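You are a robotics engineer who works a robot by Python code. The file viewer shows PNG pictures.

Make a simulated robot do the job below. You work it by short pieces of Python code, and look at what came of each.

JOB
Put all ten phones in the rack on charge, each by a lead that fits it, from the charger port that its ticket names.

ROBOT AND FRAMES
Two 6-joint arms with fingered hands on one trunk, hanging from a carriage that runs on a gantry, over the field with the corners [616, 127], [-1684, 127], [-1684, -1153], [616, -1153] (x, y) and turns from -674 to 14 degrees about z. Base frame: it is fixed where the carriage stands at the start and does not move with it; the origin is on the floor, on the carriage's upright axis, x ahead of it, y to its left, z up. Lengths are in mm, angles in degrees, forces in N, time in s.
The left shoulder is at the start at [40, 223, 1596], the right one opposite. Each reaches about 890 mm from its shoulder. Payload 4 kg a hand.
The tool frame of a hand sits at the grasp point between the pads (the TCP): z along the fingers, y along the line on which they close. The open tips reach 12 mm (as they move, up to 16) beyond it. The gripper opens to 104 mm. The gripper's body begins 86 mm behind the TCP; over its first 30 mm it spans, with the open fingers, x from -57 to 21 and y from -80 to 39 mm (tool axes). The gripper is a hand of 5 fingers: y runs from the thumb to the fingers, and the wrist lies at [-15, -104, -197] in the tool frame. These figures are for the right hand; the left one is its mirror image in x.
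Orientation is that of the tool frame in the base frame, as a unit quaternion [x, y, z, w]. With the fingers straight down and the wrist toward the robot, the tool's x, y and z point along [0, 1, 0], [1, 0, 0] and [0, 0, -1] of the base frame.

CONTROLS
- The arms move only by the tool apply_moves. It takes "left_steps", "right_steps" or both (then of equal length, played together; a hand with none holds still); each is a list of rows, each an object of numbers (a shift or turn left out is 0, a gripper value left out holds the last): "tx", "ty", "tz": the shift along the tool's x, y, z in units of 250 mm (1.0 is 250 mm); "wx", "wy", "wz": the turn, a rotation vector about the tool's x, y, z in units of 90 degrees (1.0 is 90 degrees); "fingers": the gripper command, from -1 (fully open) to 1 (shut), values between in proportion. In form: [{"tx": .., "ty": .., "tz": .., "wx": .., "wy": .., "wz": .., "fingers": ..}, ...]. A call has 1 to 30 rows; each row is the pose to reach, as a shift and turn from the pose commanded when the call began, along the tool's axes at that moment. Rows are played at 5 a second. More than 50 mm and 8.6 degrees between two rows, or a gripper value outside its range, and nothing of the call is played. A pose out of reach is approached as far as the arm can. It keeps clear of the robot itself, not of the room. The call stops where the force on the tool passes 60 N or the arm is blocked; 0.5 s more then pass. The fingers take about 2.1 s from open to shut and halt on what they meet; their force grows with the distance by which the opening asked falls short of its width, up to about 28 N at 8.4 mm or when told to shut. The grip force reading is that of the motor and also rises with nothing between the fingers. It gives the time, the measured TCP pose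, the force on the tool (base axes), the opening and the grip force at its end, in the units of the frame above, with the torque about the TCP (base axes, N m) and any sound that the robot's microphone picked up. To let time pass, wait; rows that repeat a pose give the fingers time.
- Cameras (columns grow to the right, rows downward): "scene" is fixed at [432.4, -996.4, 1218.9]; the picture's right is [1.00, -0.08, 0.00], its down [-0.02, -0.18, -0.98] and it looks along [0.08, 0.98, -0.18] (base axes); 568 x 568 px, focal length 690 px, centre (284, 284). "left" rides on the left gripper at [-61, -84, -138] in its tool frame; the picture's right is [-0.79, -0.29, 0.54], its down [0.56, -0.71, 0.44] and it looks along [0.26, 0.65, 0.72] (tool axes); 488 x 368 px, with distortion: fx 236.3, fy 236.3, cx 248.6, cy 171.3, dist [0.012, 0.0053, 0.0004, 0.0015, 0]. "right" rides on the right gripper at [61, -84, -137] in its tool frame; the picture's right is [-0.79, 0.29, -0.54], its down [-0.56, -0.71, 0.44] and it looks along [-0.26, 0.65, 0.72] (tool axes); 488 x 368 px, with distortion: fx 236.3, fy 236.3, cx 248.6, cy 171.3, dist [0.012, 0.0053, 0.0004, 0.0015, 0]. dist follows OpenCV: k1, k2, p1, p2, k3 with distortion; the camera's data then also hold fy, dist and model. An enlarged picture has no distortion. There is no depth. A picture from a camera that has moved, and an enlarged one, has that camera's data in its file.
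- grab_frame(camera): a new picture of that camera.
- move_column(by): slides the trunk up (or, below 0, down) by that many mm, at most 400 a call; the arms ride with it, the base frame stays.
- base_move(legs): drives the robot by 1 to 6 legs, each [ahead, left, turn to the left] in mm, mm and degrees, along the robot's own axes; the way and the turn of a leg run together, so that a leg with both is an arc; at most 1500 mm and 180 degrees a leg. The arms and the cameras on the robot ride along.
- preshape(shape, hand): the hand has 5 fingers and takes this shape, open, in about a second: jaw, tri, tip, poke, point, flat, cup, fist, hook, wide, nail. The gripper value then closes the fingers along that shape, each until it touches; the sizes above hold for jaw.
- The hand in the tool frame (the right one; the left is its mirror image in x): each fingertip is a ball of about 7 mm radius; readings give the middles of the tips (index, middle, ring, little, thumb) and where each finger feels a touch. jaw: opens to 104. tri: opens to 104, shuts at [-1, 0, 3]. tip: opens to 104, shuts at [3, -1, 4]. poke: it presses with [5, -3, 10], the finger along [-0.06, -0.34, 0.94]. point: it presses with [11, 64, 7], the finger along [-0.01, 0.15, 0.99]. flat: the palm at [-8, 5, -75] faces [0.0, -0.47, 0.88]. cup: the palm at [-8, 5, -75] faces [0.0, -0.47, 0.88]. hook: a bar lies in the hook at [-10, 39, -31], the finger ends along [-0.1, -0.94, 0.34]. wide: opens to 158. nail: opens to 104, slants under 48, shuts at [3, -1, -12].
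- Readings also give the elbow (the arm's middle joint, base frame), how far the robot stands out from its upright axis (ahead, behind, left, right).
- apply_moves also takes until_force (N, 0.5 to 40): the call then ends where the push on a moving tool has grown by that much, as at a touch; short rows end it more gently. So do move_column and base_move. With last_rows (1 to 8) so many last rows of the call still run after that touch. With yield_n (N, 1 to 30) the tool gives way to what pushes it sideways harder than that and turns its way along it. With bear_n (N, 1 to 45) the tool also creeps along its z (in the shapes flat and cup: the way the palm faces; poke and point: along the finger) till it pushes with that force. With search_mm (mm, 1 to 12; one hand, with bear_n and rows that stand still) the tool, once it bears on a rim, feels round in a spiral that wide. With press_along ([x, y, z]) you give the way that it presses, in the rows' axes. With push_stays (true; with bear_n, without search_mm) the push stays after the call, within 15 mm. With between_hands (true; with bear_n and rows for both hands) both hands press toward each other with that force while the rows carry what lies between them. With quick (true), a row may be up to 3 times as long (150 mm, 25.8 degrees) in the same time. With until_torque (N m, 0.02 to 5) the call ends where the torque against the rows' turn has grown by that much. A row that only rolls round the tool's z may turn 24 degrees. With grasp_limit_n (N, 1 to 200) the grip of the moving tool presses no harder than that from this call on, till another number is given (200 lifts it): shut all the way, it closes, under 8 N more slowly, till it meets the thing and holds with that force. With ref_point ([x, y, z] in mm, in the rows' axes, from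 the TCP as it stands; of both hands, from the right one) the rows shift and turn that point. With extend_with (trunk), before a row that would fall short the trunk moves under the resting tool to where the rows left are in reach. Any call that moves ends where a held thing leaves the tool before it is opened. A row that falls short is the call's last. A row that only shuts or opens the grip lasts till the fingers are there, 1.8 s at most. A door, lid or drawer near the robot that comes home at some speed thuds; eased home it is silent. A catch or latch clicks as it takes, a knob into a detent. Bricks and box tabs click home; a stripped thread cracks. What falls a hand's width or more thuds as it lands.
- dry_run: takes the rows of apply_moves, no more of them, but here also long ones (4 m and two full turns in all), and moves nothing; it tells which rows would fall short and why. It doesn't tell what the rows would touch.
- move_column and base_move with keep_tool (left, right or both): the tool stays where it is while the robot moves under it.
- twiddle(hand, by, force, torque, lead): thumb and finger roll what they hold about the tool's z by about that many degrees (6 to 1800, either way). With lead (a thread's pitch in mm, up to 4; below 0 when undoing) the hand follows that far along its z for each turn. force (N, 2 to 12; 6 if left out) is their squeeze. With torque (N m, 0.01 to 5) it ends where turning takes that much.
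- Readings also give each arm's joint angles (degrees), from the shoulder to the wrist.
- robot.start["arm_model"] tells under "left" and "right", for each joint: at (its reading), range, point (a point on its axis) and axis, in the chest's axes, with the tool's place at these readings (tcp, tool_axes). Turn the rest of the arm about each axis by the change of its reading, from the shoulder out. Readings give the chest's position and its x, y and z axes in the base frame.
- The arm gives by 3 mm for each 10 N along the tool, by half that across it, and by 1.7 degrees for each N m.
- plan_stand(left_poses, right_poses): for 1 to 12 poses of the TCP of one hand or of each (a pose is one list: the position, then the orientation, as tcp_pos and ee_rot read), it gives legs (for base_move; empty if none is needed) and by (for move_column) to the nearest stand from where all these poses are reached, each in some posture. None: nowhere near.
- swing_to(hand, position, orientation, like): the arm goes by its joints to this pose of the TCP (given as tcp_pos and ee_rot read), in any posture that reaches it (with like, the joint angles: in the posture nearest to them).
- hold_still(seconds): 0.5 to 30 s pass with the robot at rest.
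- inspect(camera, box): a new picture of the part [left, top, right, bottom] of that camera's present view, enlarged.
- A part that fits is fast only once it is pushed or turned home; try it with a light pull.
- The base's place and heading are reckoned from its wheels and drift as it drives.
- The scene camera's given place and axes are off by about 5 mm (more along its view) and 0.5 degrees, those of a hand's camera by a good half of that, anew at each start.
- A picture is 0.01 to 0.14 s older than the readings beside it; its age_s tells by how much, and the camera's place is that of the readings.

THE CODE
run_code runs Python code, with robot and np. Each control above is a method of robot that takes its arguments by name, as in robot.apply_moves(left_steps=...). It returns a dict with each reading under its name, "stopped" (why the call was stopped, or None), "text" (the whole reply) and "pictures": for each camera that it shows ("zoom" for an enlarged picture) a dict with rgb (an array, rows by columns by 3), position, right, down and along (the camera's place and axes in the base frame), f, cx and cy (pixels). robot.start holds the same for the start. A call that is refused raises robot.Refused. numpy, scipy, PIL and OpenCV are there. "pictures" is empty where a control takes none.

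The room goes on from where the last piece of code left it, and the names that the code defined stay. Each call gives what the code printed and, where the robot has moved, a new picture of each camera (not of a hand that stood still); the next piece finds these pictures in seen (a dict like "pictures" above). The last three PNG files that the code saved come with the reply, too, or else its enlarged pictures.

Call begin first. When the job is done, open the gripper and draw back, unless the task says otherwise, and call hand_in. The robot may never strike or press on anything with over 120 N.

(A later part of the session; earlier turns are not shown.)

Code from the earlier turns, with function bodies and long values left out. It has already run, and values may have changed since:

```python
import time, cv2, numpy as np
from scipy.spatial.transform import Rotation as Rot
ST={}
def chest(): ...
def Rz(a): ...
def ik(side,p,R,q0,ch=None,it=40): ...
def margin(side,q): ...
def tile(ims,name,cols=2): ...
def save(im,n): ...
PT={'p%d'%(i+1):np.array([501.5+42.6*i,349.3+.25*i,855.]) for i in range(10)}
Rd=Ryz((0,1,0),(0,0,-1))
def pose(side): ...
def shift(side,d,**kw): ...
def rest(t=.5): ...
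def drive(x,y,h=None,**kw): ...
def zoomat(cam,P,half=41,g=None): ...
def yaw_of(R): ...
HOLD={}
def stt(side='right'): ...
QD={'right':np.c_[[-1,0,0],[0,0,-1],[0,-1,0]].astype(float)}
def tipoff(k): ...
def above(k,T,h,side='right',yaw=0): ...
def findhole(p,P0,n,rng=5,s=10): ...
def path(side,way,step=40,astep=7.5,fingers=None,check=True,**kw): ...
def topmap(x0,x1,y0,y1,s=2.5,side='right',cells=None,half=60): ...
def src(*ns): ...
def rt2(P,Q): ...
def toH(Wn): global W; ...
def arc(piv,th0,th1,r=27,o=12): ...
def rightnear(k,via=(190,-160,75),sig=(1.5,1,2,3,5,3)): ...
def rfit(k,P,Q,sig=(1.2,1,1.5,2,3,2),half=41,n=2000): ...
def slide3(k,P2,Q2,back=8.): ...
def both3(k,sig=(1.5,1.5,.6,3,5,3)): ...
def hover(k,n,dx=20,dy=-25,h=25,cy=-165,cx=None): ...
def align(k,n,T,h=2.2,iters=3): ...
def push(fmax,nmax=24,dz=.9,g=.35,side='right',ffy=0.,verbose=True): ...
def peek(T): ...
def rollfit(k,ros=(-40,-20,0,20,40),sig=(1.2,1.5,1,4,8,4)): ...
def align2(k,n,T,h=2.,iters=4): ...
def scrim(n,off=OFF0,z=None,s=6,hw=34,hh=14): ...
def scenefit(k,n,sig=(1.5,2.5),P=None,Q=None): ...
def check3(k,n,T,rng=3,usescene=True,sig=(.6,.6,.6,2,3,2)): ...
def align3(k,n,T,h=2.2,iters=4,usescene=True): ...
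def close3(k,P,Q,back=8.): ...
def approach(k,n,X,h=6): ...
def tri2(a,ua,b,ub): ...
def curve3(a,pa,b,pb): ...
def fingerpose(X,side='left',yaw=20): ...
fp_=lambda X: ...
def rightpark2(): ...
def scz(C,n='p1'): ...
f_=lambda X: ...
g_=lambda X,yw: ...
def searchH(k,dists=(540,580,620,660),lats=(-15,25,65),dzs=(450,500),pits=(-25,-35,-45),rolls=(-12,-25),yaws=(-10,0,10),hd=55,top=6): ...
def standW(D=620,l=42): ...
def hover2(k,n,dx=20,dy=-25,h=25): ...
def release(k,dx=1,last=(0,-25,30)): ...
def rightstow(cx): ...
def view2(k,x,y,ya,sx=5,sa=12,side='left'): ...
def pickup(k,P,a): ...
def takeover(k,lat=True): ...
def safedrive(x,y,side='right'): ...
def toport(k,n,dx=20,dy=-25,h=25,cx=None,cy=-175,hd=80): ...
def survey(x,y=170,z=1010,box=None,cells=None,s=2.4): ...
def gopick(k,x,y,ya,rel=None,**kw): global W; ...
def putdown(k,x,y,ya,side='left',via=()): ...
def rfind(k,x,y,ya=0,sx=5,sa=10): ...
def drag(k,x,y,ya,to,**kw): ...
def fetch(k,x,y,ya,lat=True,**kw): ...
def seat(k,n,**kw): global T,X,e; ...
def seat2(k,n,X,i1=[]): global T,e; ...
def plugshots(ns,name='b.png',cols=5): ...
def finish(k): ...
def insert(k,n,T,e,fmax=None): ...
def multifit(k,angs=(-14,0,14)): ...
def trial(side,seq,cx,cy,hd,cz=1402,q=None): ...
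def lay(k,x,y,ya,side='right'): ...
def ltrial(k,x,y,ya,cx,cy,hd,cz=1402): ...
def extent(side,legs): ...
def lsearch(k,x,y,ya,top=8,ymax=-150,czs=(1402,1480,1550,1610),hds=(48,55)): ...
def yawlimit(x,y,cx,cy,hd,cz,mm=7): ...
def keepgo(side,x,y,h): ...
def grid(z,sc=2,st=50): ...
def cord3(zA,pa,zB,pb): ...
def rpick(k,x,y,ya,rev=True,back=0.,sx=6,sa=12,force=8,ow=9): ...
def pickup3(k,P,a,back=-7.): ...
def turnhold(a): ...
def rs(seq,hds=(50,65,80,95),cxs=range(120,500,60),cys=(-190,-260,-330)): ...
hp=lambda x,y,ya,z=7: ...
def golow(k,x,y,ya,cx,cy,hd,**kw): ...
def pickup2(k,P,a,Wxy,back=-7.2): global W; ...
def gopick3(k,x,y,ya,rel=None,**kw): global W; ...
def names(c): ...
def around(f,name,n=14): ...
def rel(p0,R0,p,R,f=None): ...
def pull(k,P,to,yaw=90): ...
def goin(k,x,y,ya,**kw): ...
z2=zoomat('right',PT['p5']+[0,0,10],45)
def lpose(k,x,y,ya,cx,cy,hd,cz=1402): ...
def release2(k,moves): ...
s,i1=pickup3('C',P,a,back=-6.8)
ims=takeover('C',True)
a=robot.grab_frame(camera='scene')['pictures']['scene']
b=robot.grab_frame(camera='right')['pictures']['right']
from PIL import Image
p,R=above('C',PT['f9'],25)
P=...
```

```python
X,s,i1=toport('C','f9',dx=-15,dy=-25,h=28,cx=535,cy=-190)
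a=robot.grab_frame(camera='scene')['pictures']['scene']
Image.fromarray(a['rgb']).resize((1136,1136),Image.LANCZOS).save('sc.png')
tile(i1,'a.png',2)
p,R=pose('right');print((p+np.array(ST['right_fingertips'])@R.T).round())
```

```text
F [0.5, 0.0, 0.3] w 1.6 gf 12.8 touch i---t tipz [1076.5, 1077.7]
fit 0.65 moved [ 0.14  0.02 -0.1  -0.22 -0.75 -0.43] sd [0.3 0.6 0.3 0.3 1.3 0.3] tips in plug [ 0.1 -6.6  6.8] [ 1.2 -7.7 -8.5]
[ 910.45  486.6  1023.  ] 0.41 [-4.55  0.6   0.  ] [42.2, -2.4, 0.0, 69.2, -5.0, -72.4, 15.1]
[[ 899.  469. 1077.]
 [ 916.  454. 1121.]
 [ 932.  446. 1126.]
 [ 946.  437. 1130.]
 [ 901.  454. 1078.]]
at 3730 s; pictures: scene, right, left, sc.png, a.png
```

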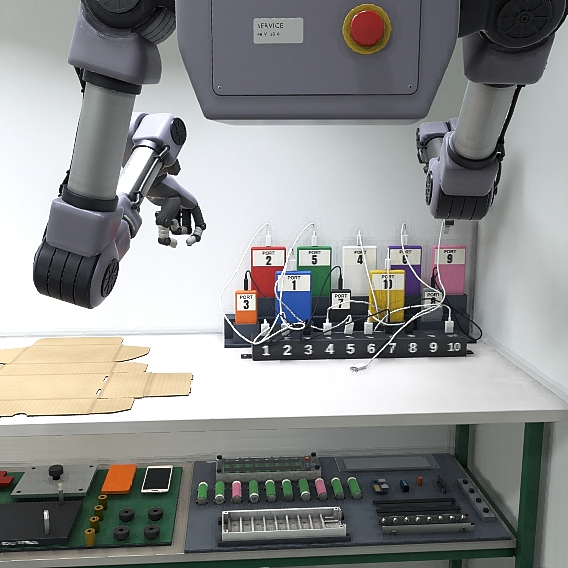

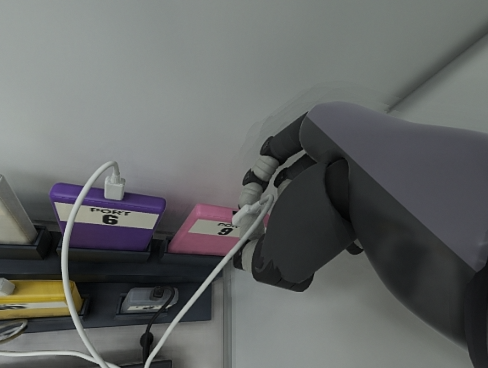

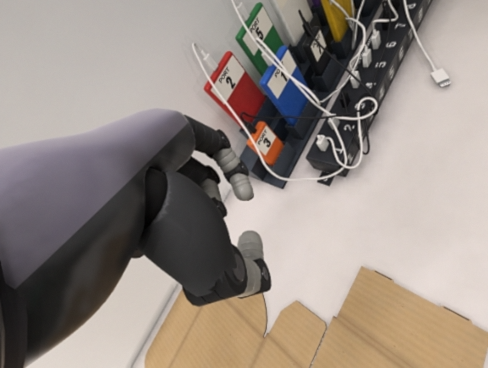

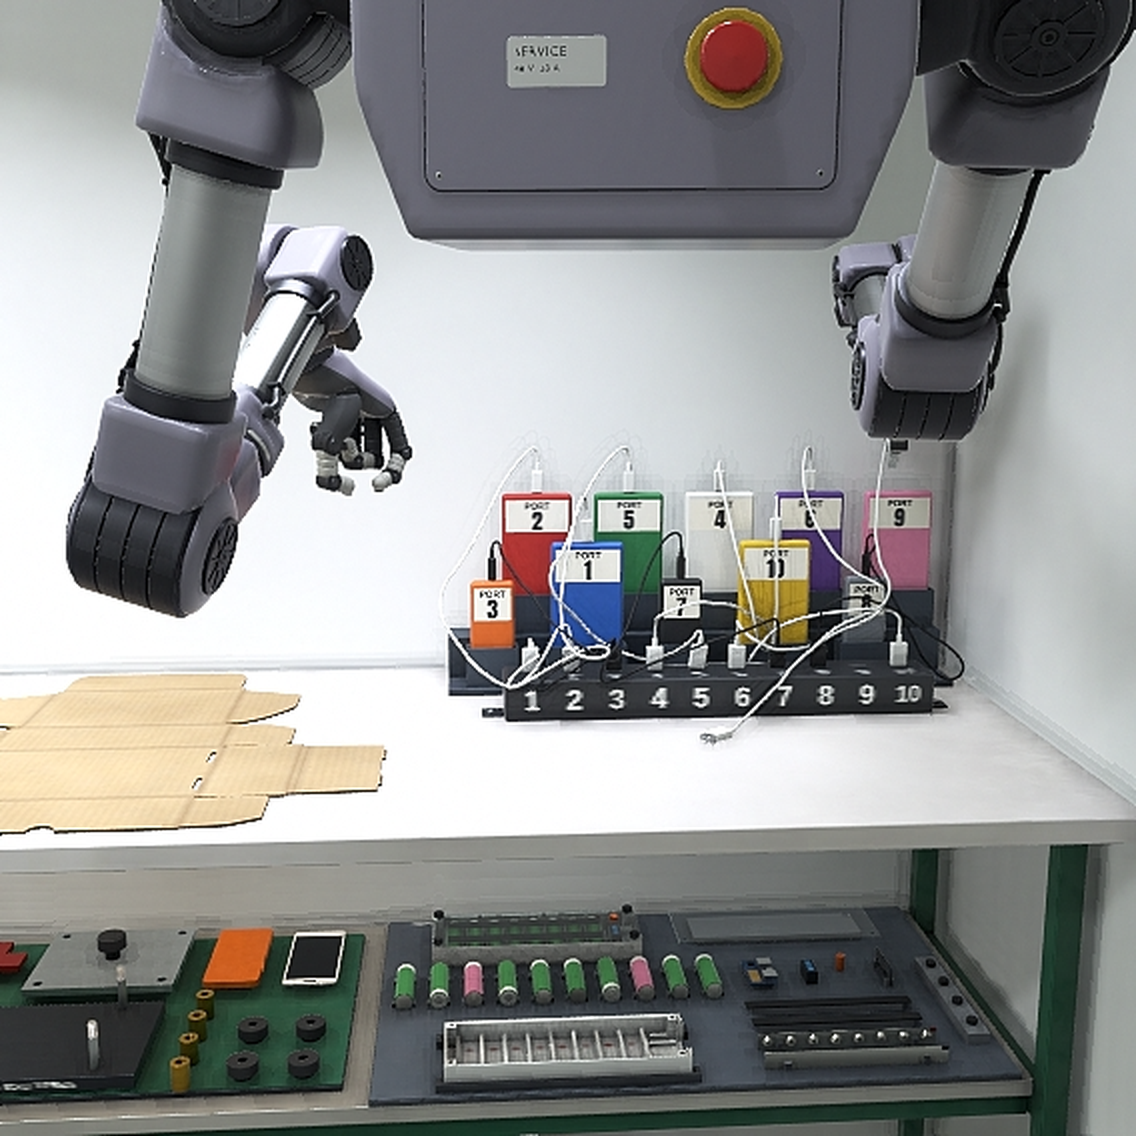

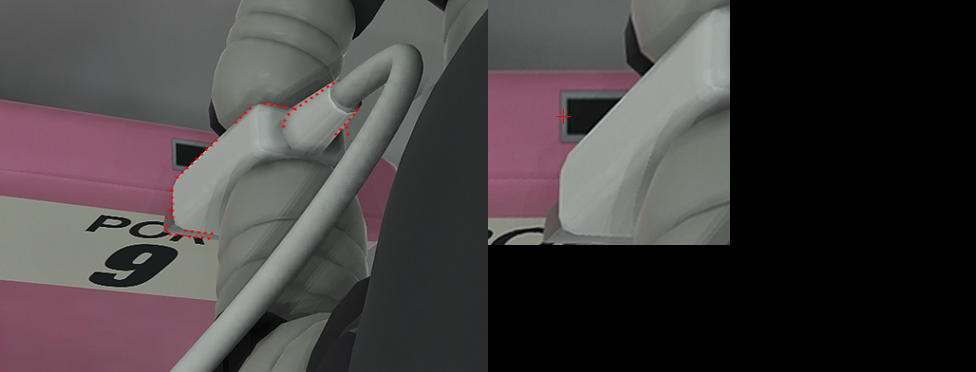

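```python
safedrive(530,-222)
T=PT['f9'].copy()
r=path('right',[above('C',T+[0,-22,0],24)],step=4,until_force=3);rest();print(r['stopped']);stt('right')
s,im=multifit('C')
X,s,im2=findhole(zoomat('right',T),T,'f9');print(X,round(s,2),X-T)
z=zoomat('scene',T+[0,0,60],110)
tile([im,im2,z['rgb']],'a.png',3)
```

```text
None
F [0.0, 0.9, -0.4] w 1.6 gf 12.9 touch i---t tipz [1071.8, 1072.9]
multi 0.63 [ 0.4 -0.3 -0.3] [ 0.6  0.6 -0.6] [ 0.5 -5.8  7.2] [ 1.7 -7.  -8. ]
[ 916.05  487.5  1023.  ] 0.95 [1.05 1.5  0.  ]
at 3734 s; pictures: scene, right, left, a.png
```

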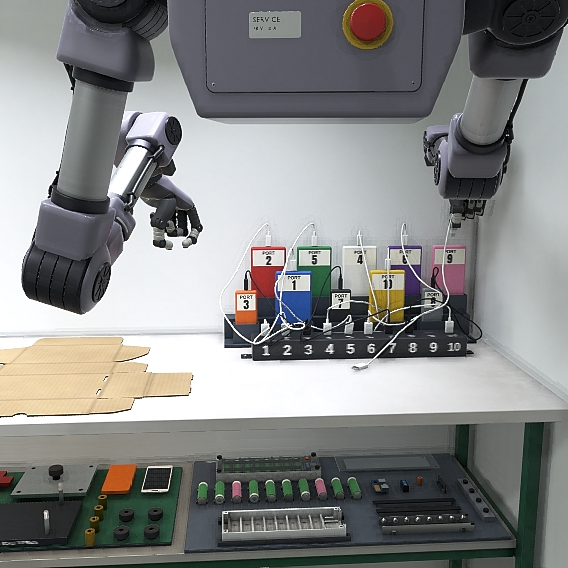

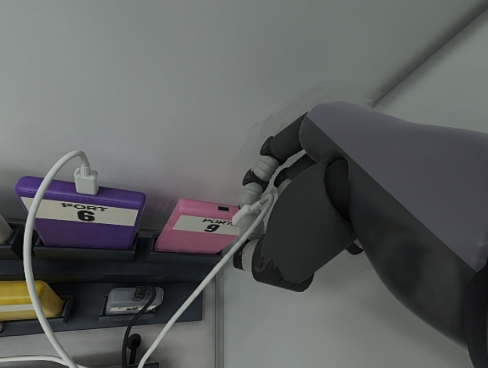

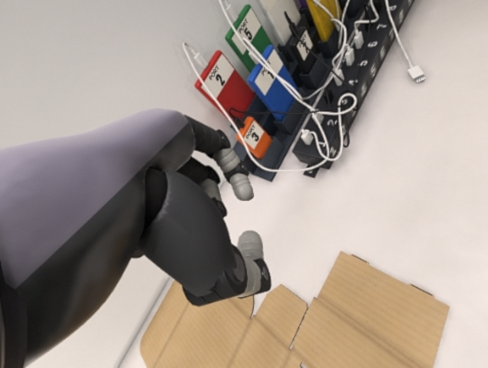

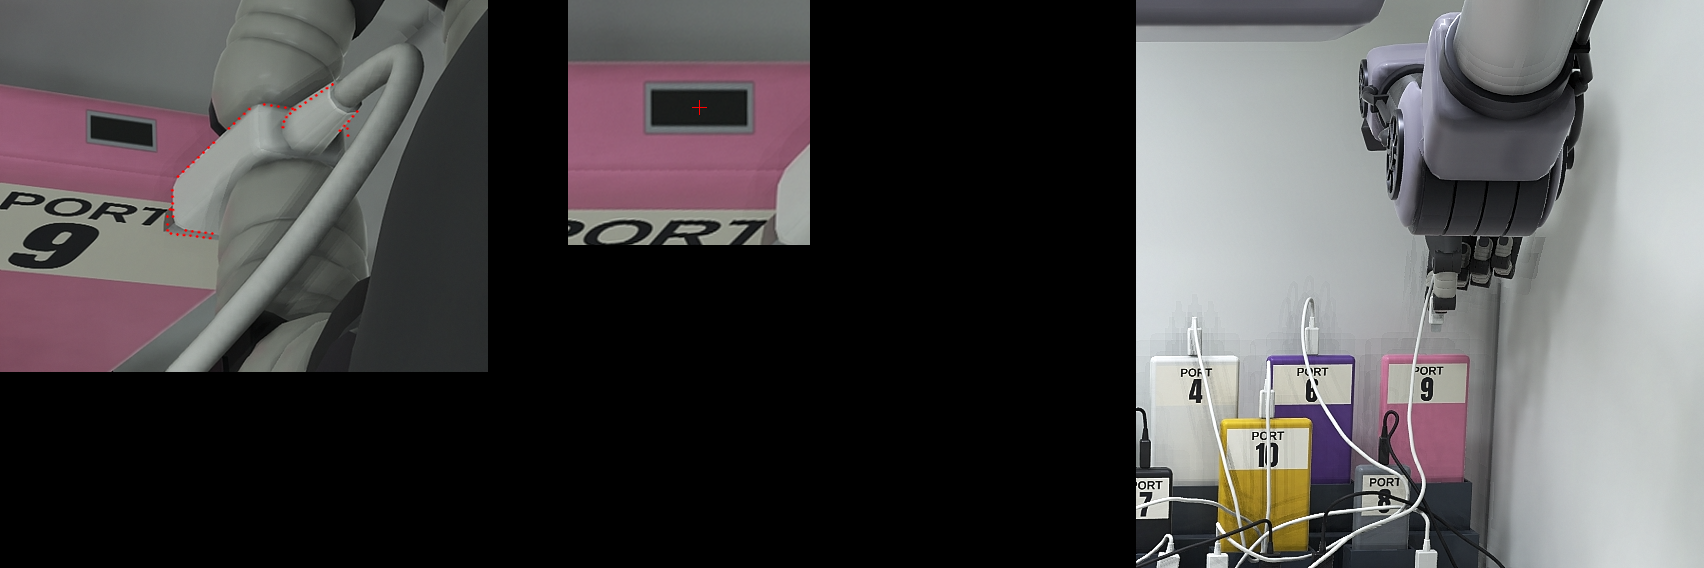

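```python
T,e,ims=approach('C','f9',X)
tile(ims,'a.png',2);stt('right')
```

```text
scene 0.49 dx -0.5 h 4.9 est h 5.8 tilt y 2.1
  hand: plug 0.68 rim 0.69 vis 0.59 T-PT [0.5 0.5 0.9] e [-0.1  1.3  4.9] tilt [-0.1  0.4 -0.6]
scene 0.54 dx 0.1 h 1.0 est h 3.2 tilt y 0.8
  hand: plug 0.72 rim 0.63 vis 0.53 T-PT [0.1 0.  2.2] e [0.5 0.3 1. ] tilt [-0.1  0.1 -0. ]
F [0.0, 0.1, -0.4] w 1.6 gf 13.5 touch i---t tipz [1050.9, 1052.1]
at 3738 s; pictures: scene, right, a.png
```

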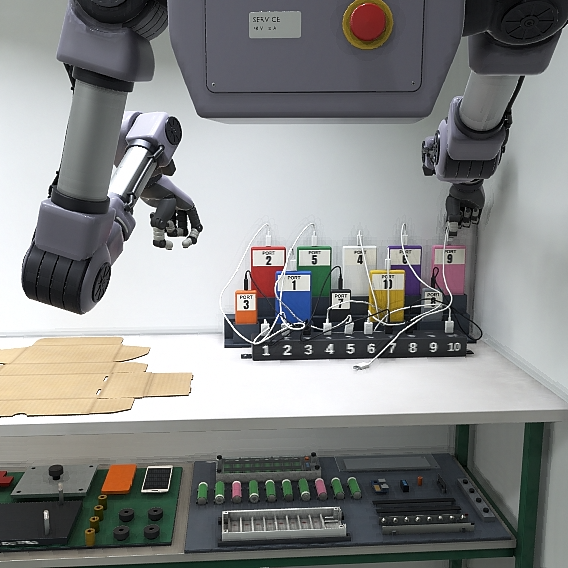

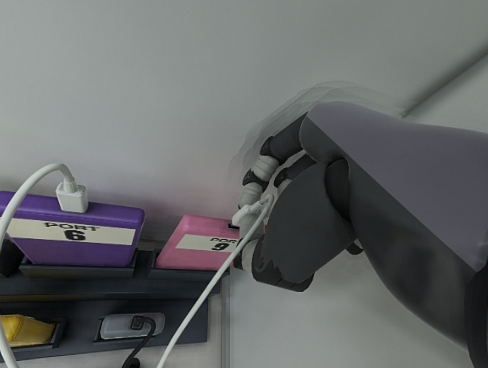

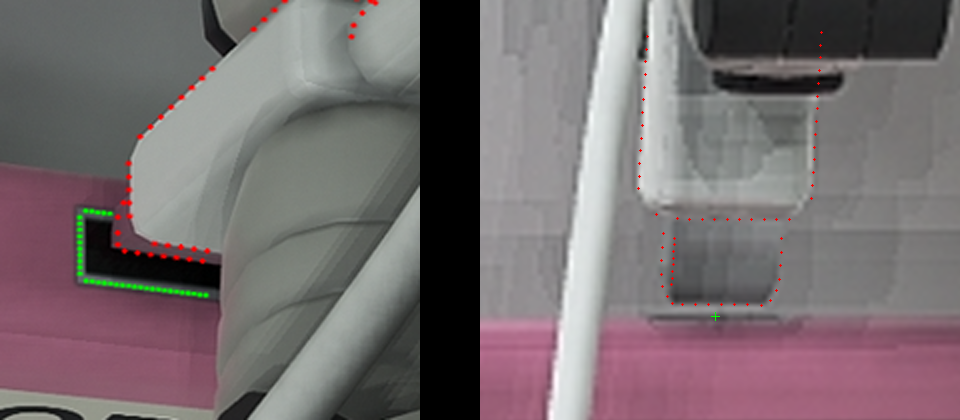

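```python
ok,ims=insert('C','f9',T,e);print(ok);stt('right');tile(ims,'a.png',2)
```

```text
scene 0.65 dx -0.0 h -1.4 est h -5.7 tilt y 2.4
   >> heard: snap
0.9/-0.4:(-0,-1,8.0) 1.8/-0.4:(1,-0,8.3) 2.7/2.2:(-1,-0,10.4) 3.6/2.4:(0,-0,10.4) 4.5/1.6:(0,-1,12.3) 5.4/1.7:(0,0,12.5) 6.3/4.9:(-0,0,9.3) | lat [-0.1 -0.5] gf 12.8
True
F [-0.7, -1.9, 11.3] w 3.5 gf 13.5 touch i---t tipz [1034.3, 1034.6]
at 3754 s; pictures: scene, right, a.png
```

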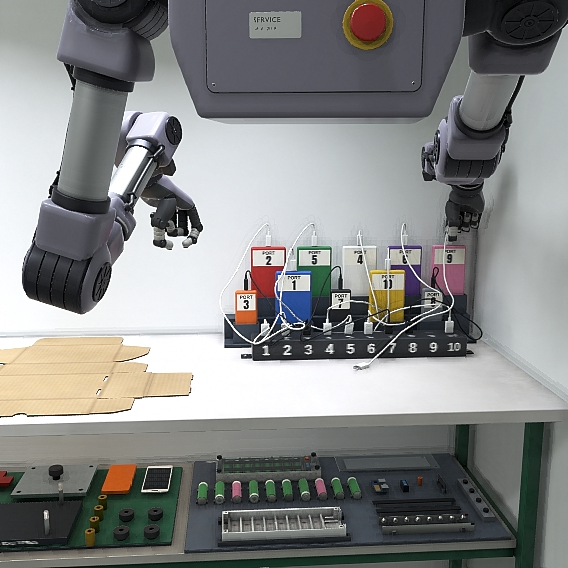

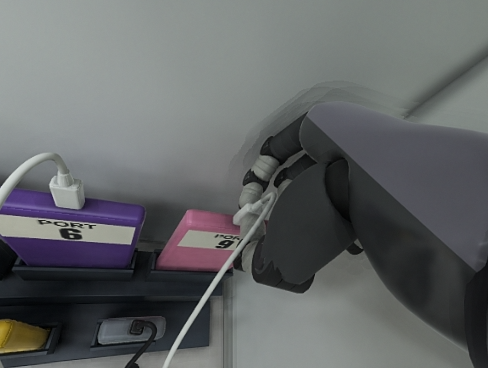

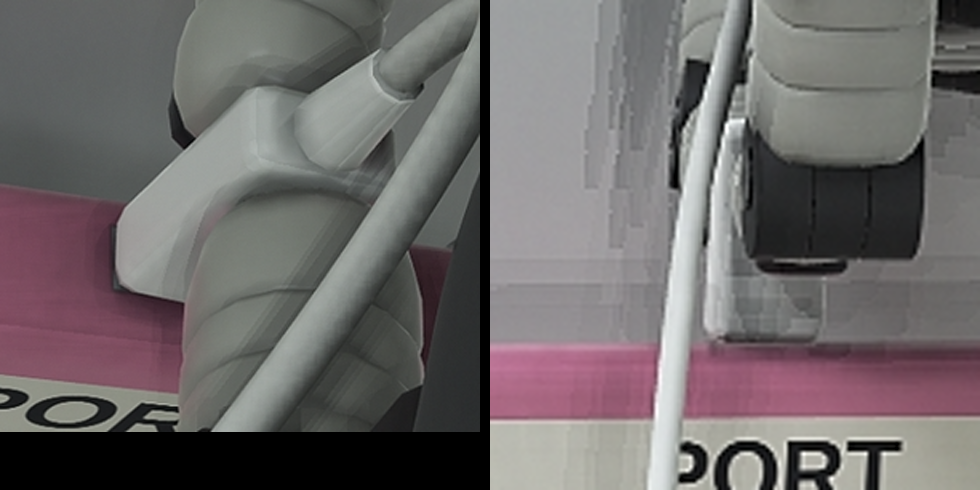

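```python
release2('C',[[4,-1,7],[3,-1,14],[0,-2,25],[0,-5,20]])
z=zoomat('scene',PT['f9']+[0,0,40],90);z2=zoomat('right',PT['f9']+[0,0,20],80)
tile([z['rgb'],z2['rgb']],'a.png',2)
```

```text
F [0.7, 0.1, 5.0] w 3.3 gf 12.7 touch i---t tipz [1038.2, 1038.5]
F [-3.5, -4.3, 2.6] w 16.4 gf 0.1 touch i--l- tipz [1049.3, 1047.8]
Traceback (most recent call last):
  File "code380", line 1, in <module>
    release2('C',[[4,-1,7],[3,-1,14],[0,-2,25],[0,-5,20]])
    ~~~~~~~~^^^^^^^^^^^^^^^^^^^^^^^^^^^^^^^^^^^^^^^^^^^^^^
  File "code364", line 7, in release2
    if r['stopped']: stt('right');raise RuntimeError('touch on release')
                                  ^^^^^^^^^^^^^^^^^^^^^^^^^^^^^^^^^^^^^^
RuntimeError: touch on release
at 3760 s; pictures: scene, right
```

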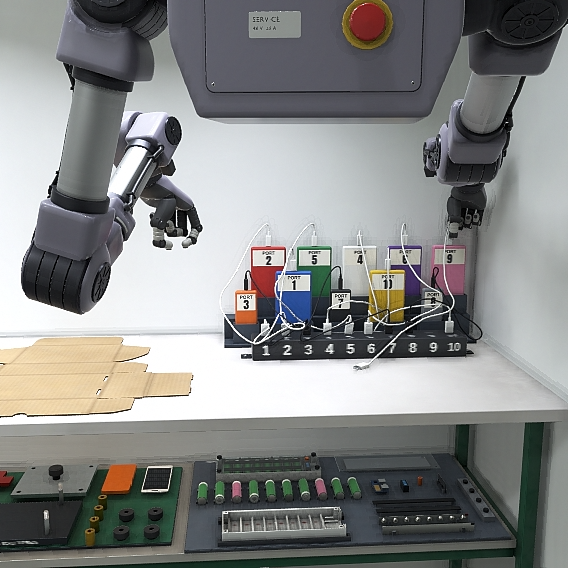

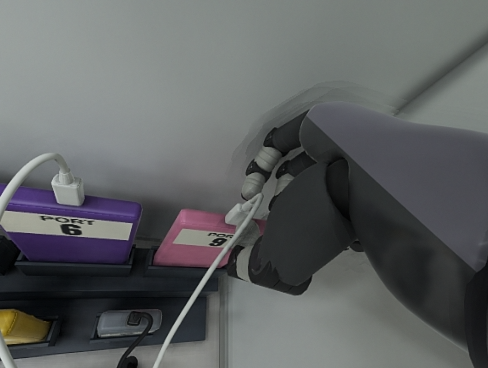

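```python
p,R=pose('right');print(p.round(1));print(ST['right_touch']);print((p+np.array(ST['right_fingertips'])@R.T).round(1))
for x in ST['right_touch']:
    if x is not None:
        try: print((p+R@np.array(x)).round(1))
        except Exception as ex: print(x)
print({k:v for k,v in ST.items() if k.startswith('right') and 'torque' in k})
z=zoomat('scene',PT['f9']+[15,0,40],90);z2=zoomat('right',PT['f9']+[0,0,20],60)
tile([z['rgb'],z2['rgb']],'a.png',2)
```

```text
[ 922.6  485.1 1035.7]
[[14.0, 53.4, -35.8], None, None, [-55.5, 22.4, -82.3], None]
[[ 921.9  501.  1049.3]
 [ 936.1  474.8 1081.3]
 [ 950.3  465.3 1087. ]
 [ 964.7  456.8 1090.7]
 [ 917.8  469.4 1047.8]]
[ 932.9  537.5 1074. ]
[ 991.1  480.7 1110.9]
{}
at 3760 s; pictures: a.png
```

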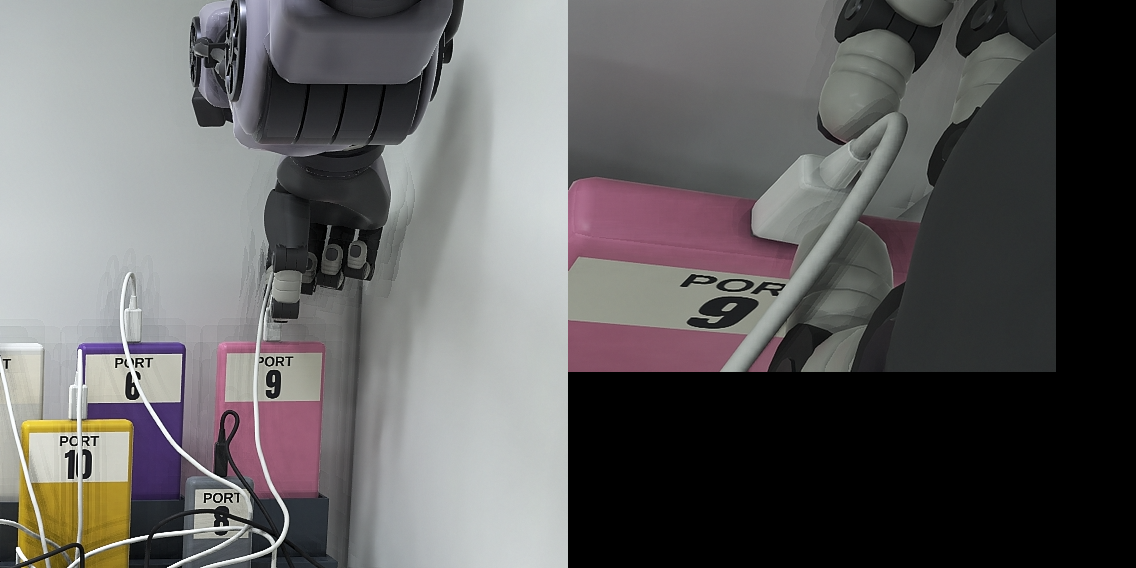

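```python
shift('right',[-3,-3,1],step=2);stt('right')
for d in ([-1,-1,12],[0,-3,15],[0,-4,22]):
    r=shift('right',d,step=5,until_force=3);stt('right')
    if r['stopped']: print('stopped');break
z=zoomat('scene',PT['f9']+[15,0,40],90);z2=zoomat('right',PT['f9']+[0,0,20],80)
tile([z['rgb'],z2['rgb']],'a.png',2)
```

```text
F [0.3, -0.5, 0.5] w 14.4 gf 0.0 touch None tipz [1048.9, 1049.7]
F [0.7, 0.8, 0.0] w 14.4 gf 0.0 touch None tipz [1061.3, 1062.1]
F [-0.4, -0.4, -1.1] w 14.4 gf 0.1 touch None tipz [1076.4, 1077.3]
F [-0.9, -0.4, 0.2] w 14.4 gf 0.0 touch None tipz [1098.6, 1099.4]
at 3764 s; pictures: scene, right, a.png
```

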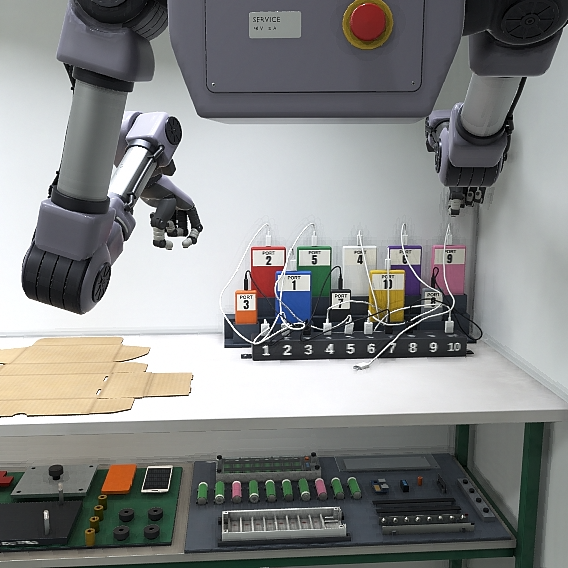

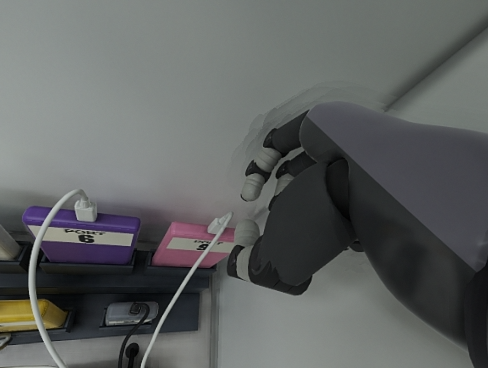

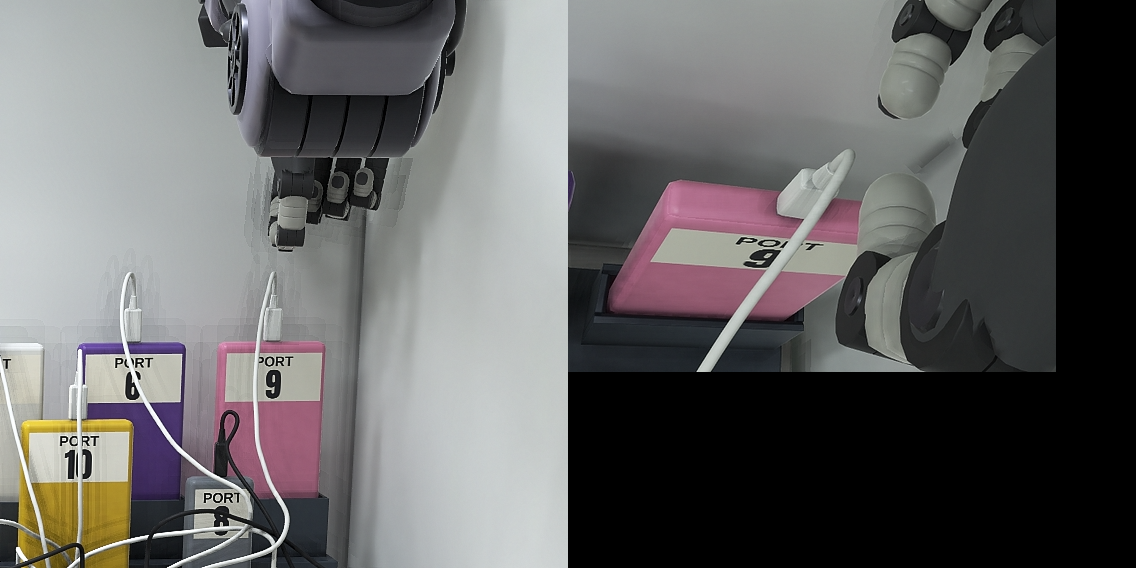

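```python
p,R=pose('right')
path('right',[(p+[-15,-40,15],R),(p+[-50,-200,10],R)],step=25);stt('right')
cp,cR=chest();print(cp,yaw_of(cR),Rd.round(2))
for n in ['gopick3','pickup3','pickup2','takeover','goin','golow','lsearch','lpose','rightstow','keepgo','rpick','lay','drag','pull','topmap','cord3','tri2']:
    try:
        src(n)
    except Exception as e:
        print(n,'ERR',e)
```

```text
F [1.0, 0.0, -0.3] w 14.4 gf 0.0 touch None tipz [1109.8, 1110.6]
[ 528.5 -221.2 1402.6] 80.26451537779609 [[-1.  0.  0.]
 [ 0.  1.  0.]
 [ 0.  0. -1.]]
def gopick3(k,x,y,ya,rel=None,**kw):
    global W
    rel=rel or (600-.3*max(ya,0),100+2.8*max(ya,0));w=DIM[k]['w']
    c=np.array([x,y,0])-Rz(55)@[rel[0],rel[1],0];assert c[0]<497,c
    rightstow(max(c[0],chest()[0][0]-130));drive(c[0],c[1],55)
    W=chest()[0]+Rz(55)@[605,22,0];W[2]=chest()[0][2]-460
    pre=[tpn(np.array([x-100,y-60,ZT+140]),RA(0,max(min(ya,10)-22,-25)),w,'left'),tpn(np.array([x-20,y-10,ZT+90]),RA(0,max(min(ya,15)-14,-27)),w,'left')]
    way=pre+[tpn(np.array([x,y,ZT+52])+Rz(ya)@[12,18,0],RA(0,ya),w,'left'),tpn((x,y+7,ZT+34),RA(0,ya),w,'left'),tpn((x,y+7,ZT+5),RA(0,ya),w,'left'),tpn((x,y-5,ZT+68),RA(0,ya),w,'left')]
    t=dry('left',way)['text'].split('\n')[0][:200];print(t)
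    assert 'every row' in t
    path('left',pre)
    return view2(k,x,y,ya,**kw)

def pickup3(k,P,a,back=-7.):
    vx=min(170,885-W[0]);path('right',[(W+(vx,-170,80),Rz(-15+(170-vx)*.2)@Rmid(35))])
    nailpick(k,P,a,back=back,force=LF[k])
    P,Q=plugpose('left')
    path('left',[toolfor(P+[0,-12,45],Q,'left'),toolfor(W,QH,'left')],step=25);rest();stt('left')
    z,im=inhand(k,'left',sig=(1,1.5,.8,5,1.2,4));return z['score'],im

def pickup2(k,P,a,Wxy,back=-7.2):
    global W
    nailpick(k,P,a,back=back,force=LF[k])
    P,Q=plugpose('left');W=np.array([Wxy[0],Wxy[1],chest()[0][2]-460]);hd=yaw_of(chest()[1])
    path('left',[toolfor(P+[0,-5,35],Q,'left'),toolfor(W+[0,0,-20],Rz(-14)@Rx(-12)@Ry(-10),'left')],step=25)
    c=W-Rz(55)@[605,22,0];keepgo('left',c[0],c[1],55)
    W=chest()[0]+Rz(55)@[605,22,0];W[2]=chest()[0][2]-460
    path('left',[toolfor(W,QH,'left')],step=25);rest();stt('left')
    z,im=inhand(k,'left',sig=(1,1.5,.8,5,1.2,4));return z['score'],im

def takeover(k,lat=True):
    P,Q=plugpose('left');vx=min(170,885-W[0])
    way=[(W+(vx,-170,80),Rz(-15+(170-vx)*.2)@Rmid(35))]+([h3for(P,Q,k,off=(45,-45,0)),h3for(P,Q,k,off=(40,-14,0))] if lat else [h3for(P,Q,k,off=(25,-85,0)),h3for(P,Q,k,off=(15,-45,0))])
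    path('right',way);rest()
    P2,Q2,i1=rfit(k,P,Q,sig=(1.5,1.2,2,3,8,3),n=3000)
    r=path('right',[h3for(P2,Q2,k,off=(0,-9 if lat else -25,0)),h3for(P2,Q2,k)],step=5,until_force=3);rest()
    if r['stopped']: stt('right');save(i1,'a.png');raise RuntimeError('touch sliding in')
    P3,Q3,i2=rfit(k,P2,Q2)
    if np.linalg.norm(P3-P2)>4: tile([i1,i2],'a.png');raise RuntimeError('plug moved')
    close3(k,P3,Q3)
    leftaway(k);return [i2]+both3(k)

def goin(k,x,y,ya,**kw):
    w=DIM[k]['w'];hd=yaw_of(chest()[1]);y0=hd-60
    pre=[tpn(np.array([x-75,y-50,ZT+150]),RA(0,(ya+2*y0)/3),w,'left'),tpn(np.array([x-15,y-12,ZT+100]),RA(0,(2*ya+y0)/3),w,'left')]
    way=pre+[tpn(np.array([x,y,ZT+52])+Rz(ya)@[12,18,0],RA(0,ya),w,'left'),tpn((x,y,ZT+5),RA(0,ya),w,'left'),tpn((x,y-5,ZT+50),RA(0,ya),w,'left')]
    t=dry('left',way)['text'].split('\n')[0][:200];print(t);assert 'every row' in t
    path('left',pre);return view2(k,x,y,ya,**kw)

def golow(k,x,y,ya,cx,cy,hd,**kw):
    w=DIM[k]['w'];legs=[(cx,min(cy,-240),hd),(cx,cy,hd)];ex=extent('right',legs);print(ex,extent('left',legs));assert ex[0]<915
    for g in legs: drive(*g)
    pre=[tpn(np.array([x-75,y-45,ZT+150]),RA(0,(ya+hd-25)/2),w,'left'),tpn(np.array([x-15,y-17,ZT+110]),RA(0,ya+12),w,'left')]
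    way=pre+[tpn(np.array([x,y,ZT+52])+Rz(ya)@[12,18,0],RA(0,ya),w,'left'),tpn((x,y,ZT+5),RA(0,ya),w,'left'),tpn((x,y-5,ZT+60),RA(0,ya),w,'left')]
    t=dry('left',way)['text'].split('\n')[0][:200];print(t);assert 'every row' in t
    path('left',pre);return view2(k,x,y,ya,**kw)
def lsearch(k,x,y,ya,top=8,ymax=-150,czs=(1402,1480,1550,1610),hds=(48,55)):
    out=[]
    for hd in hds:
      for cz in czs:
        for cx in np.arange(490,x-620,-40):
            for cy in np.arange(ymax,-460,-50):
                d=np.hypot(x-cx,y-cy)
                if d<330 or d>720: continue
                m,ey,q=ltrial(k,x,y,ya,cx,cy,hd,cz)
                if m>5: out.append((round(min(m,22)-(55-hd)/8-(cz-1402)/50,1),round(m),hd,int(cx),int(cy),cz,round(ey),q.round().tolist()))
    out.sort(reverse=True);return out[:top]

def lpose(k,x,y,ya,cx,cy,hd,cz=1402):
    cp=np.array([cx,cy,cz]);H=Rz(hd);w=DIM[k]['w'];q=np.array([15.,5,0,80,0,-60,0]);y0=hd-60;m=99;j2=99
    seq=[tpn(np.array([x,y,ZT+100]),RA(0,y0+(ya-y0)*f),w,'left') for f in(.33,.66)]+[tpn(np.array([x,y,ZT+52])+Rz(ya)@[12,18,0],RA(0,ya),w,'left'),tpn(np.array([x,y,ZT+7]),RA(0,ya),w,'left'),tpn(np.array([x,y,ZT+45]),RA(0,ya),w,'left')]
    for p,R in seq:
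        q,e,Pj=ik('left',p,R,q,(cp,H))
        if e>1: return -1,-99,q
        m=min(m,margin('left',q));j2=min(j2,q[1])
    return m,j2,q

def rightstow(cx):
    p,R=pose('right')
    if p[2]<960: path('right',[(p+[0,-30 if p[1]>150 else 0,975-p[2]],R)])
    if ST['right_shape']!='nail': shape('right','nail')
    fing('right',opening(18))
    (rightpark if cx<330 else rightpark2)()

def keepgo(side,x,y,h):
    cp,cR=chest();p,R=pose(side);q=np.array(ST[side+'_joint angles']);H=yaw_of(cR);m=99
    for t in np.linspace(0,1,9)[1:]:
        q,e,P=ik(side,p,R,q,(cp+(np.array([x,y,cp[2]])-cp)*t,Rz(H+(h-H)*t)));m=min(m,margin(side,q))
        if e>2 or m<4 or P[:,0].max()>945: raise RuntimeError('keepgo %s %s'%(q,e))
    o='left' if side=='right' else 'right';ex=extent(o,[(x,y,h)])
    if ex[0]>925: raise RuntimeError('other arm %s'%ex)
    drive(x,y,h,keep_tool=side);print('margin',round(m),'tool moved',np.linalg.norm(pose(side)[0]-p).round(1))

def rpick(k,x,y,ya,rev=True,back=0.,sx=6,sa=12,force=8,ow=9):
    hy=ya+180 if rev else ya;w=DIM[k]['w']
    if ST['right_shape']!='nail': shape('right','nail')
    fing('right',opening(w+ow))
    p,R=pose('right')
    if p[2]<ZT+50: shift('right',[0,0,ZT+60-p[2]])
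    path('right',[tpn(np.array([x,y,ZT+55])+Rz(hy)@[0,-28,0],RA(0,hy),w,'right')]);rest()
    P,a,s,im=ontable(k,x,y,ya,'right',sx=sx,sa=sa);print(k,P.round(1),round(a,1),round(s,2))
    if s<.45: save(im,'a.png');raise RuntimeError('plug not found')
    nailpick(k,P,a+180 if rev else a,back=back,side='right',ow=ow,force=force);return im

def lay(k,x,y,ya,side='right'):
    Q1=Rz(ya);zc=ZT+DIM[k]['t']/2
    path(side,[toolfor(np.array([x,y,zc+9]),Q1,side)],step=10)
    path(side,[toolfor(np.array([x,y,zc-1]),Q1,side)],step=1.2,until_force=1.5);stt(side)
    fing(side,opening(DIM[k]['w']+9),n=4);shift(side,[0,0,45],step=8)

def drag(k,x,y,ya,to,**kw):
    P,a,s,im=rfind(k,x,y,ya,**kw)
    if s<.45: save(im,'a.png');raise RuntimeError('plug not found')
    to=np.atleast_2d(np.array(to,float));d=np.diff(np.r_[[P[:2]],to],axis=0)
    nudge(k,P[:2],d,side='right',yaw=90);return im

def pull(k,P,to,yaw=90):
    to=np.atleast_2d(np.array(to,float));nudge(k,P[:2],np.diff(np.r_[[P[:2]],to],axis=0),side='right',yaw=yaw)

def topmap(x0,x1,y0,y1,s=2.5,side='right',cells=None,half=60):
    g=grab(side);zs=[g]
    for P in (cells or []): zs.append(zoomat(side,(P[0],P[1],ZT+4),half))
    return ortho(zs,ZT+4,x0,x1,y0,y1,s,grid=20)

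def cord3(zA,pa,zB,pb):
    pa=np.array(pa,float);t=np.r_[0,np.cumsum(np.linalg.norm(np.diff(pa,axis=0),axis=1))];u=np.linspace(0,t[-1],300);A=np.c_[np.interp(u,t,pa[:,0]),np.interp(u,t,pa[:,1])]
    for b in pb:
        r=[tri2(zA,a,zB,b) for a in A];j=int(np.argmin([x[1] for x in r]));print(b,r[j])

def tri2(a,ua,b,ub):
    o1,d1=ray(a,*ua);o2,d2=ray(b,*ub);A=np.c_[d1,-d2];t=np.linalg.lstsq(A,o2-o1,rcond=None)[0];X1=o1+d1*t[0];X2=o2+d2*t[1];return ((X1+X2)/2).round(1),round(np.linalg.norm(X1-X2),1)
at 3767 s; pictures: scene, right
```

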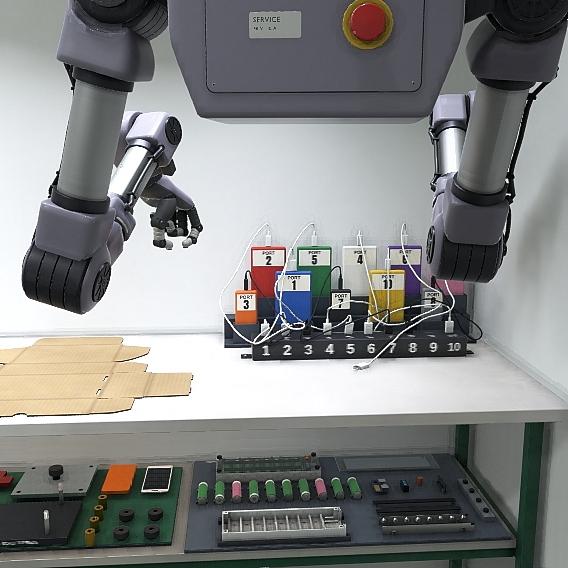

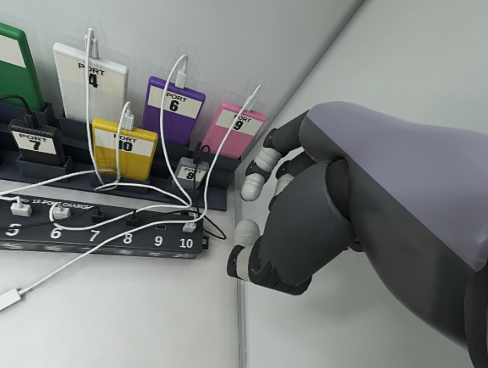

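```python
drive(400,-250,80)
path('right',[(np.array([790,150,1000.]),Rd)]);rest()
m=topmap(560,960,120,440,2.4,'right',cells=[(680,220),(760,270),(840,330)],half=70)
save(m,'a.png')
zA=zoomat('right',PT['p9']+[0,0,25],110);zB=zoomat('scene',PT['p9']+[0,0,25],95)
tile([cv2.resize(zA['rgb'],None,fx=2,fy=2),cv2.resize(zB['rgb'],None,fx=1.5,fy=1.5)],'b.png',2)
```

```text
at 3771 s; pictures: scene, right, left, a.png, b.png
```

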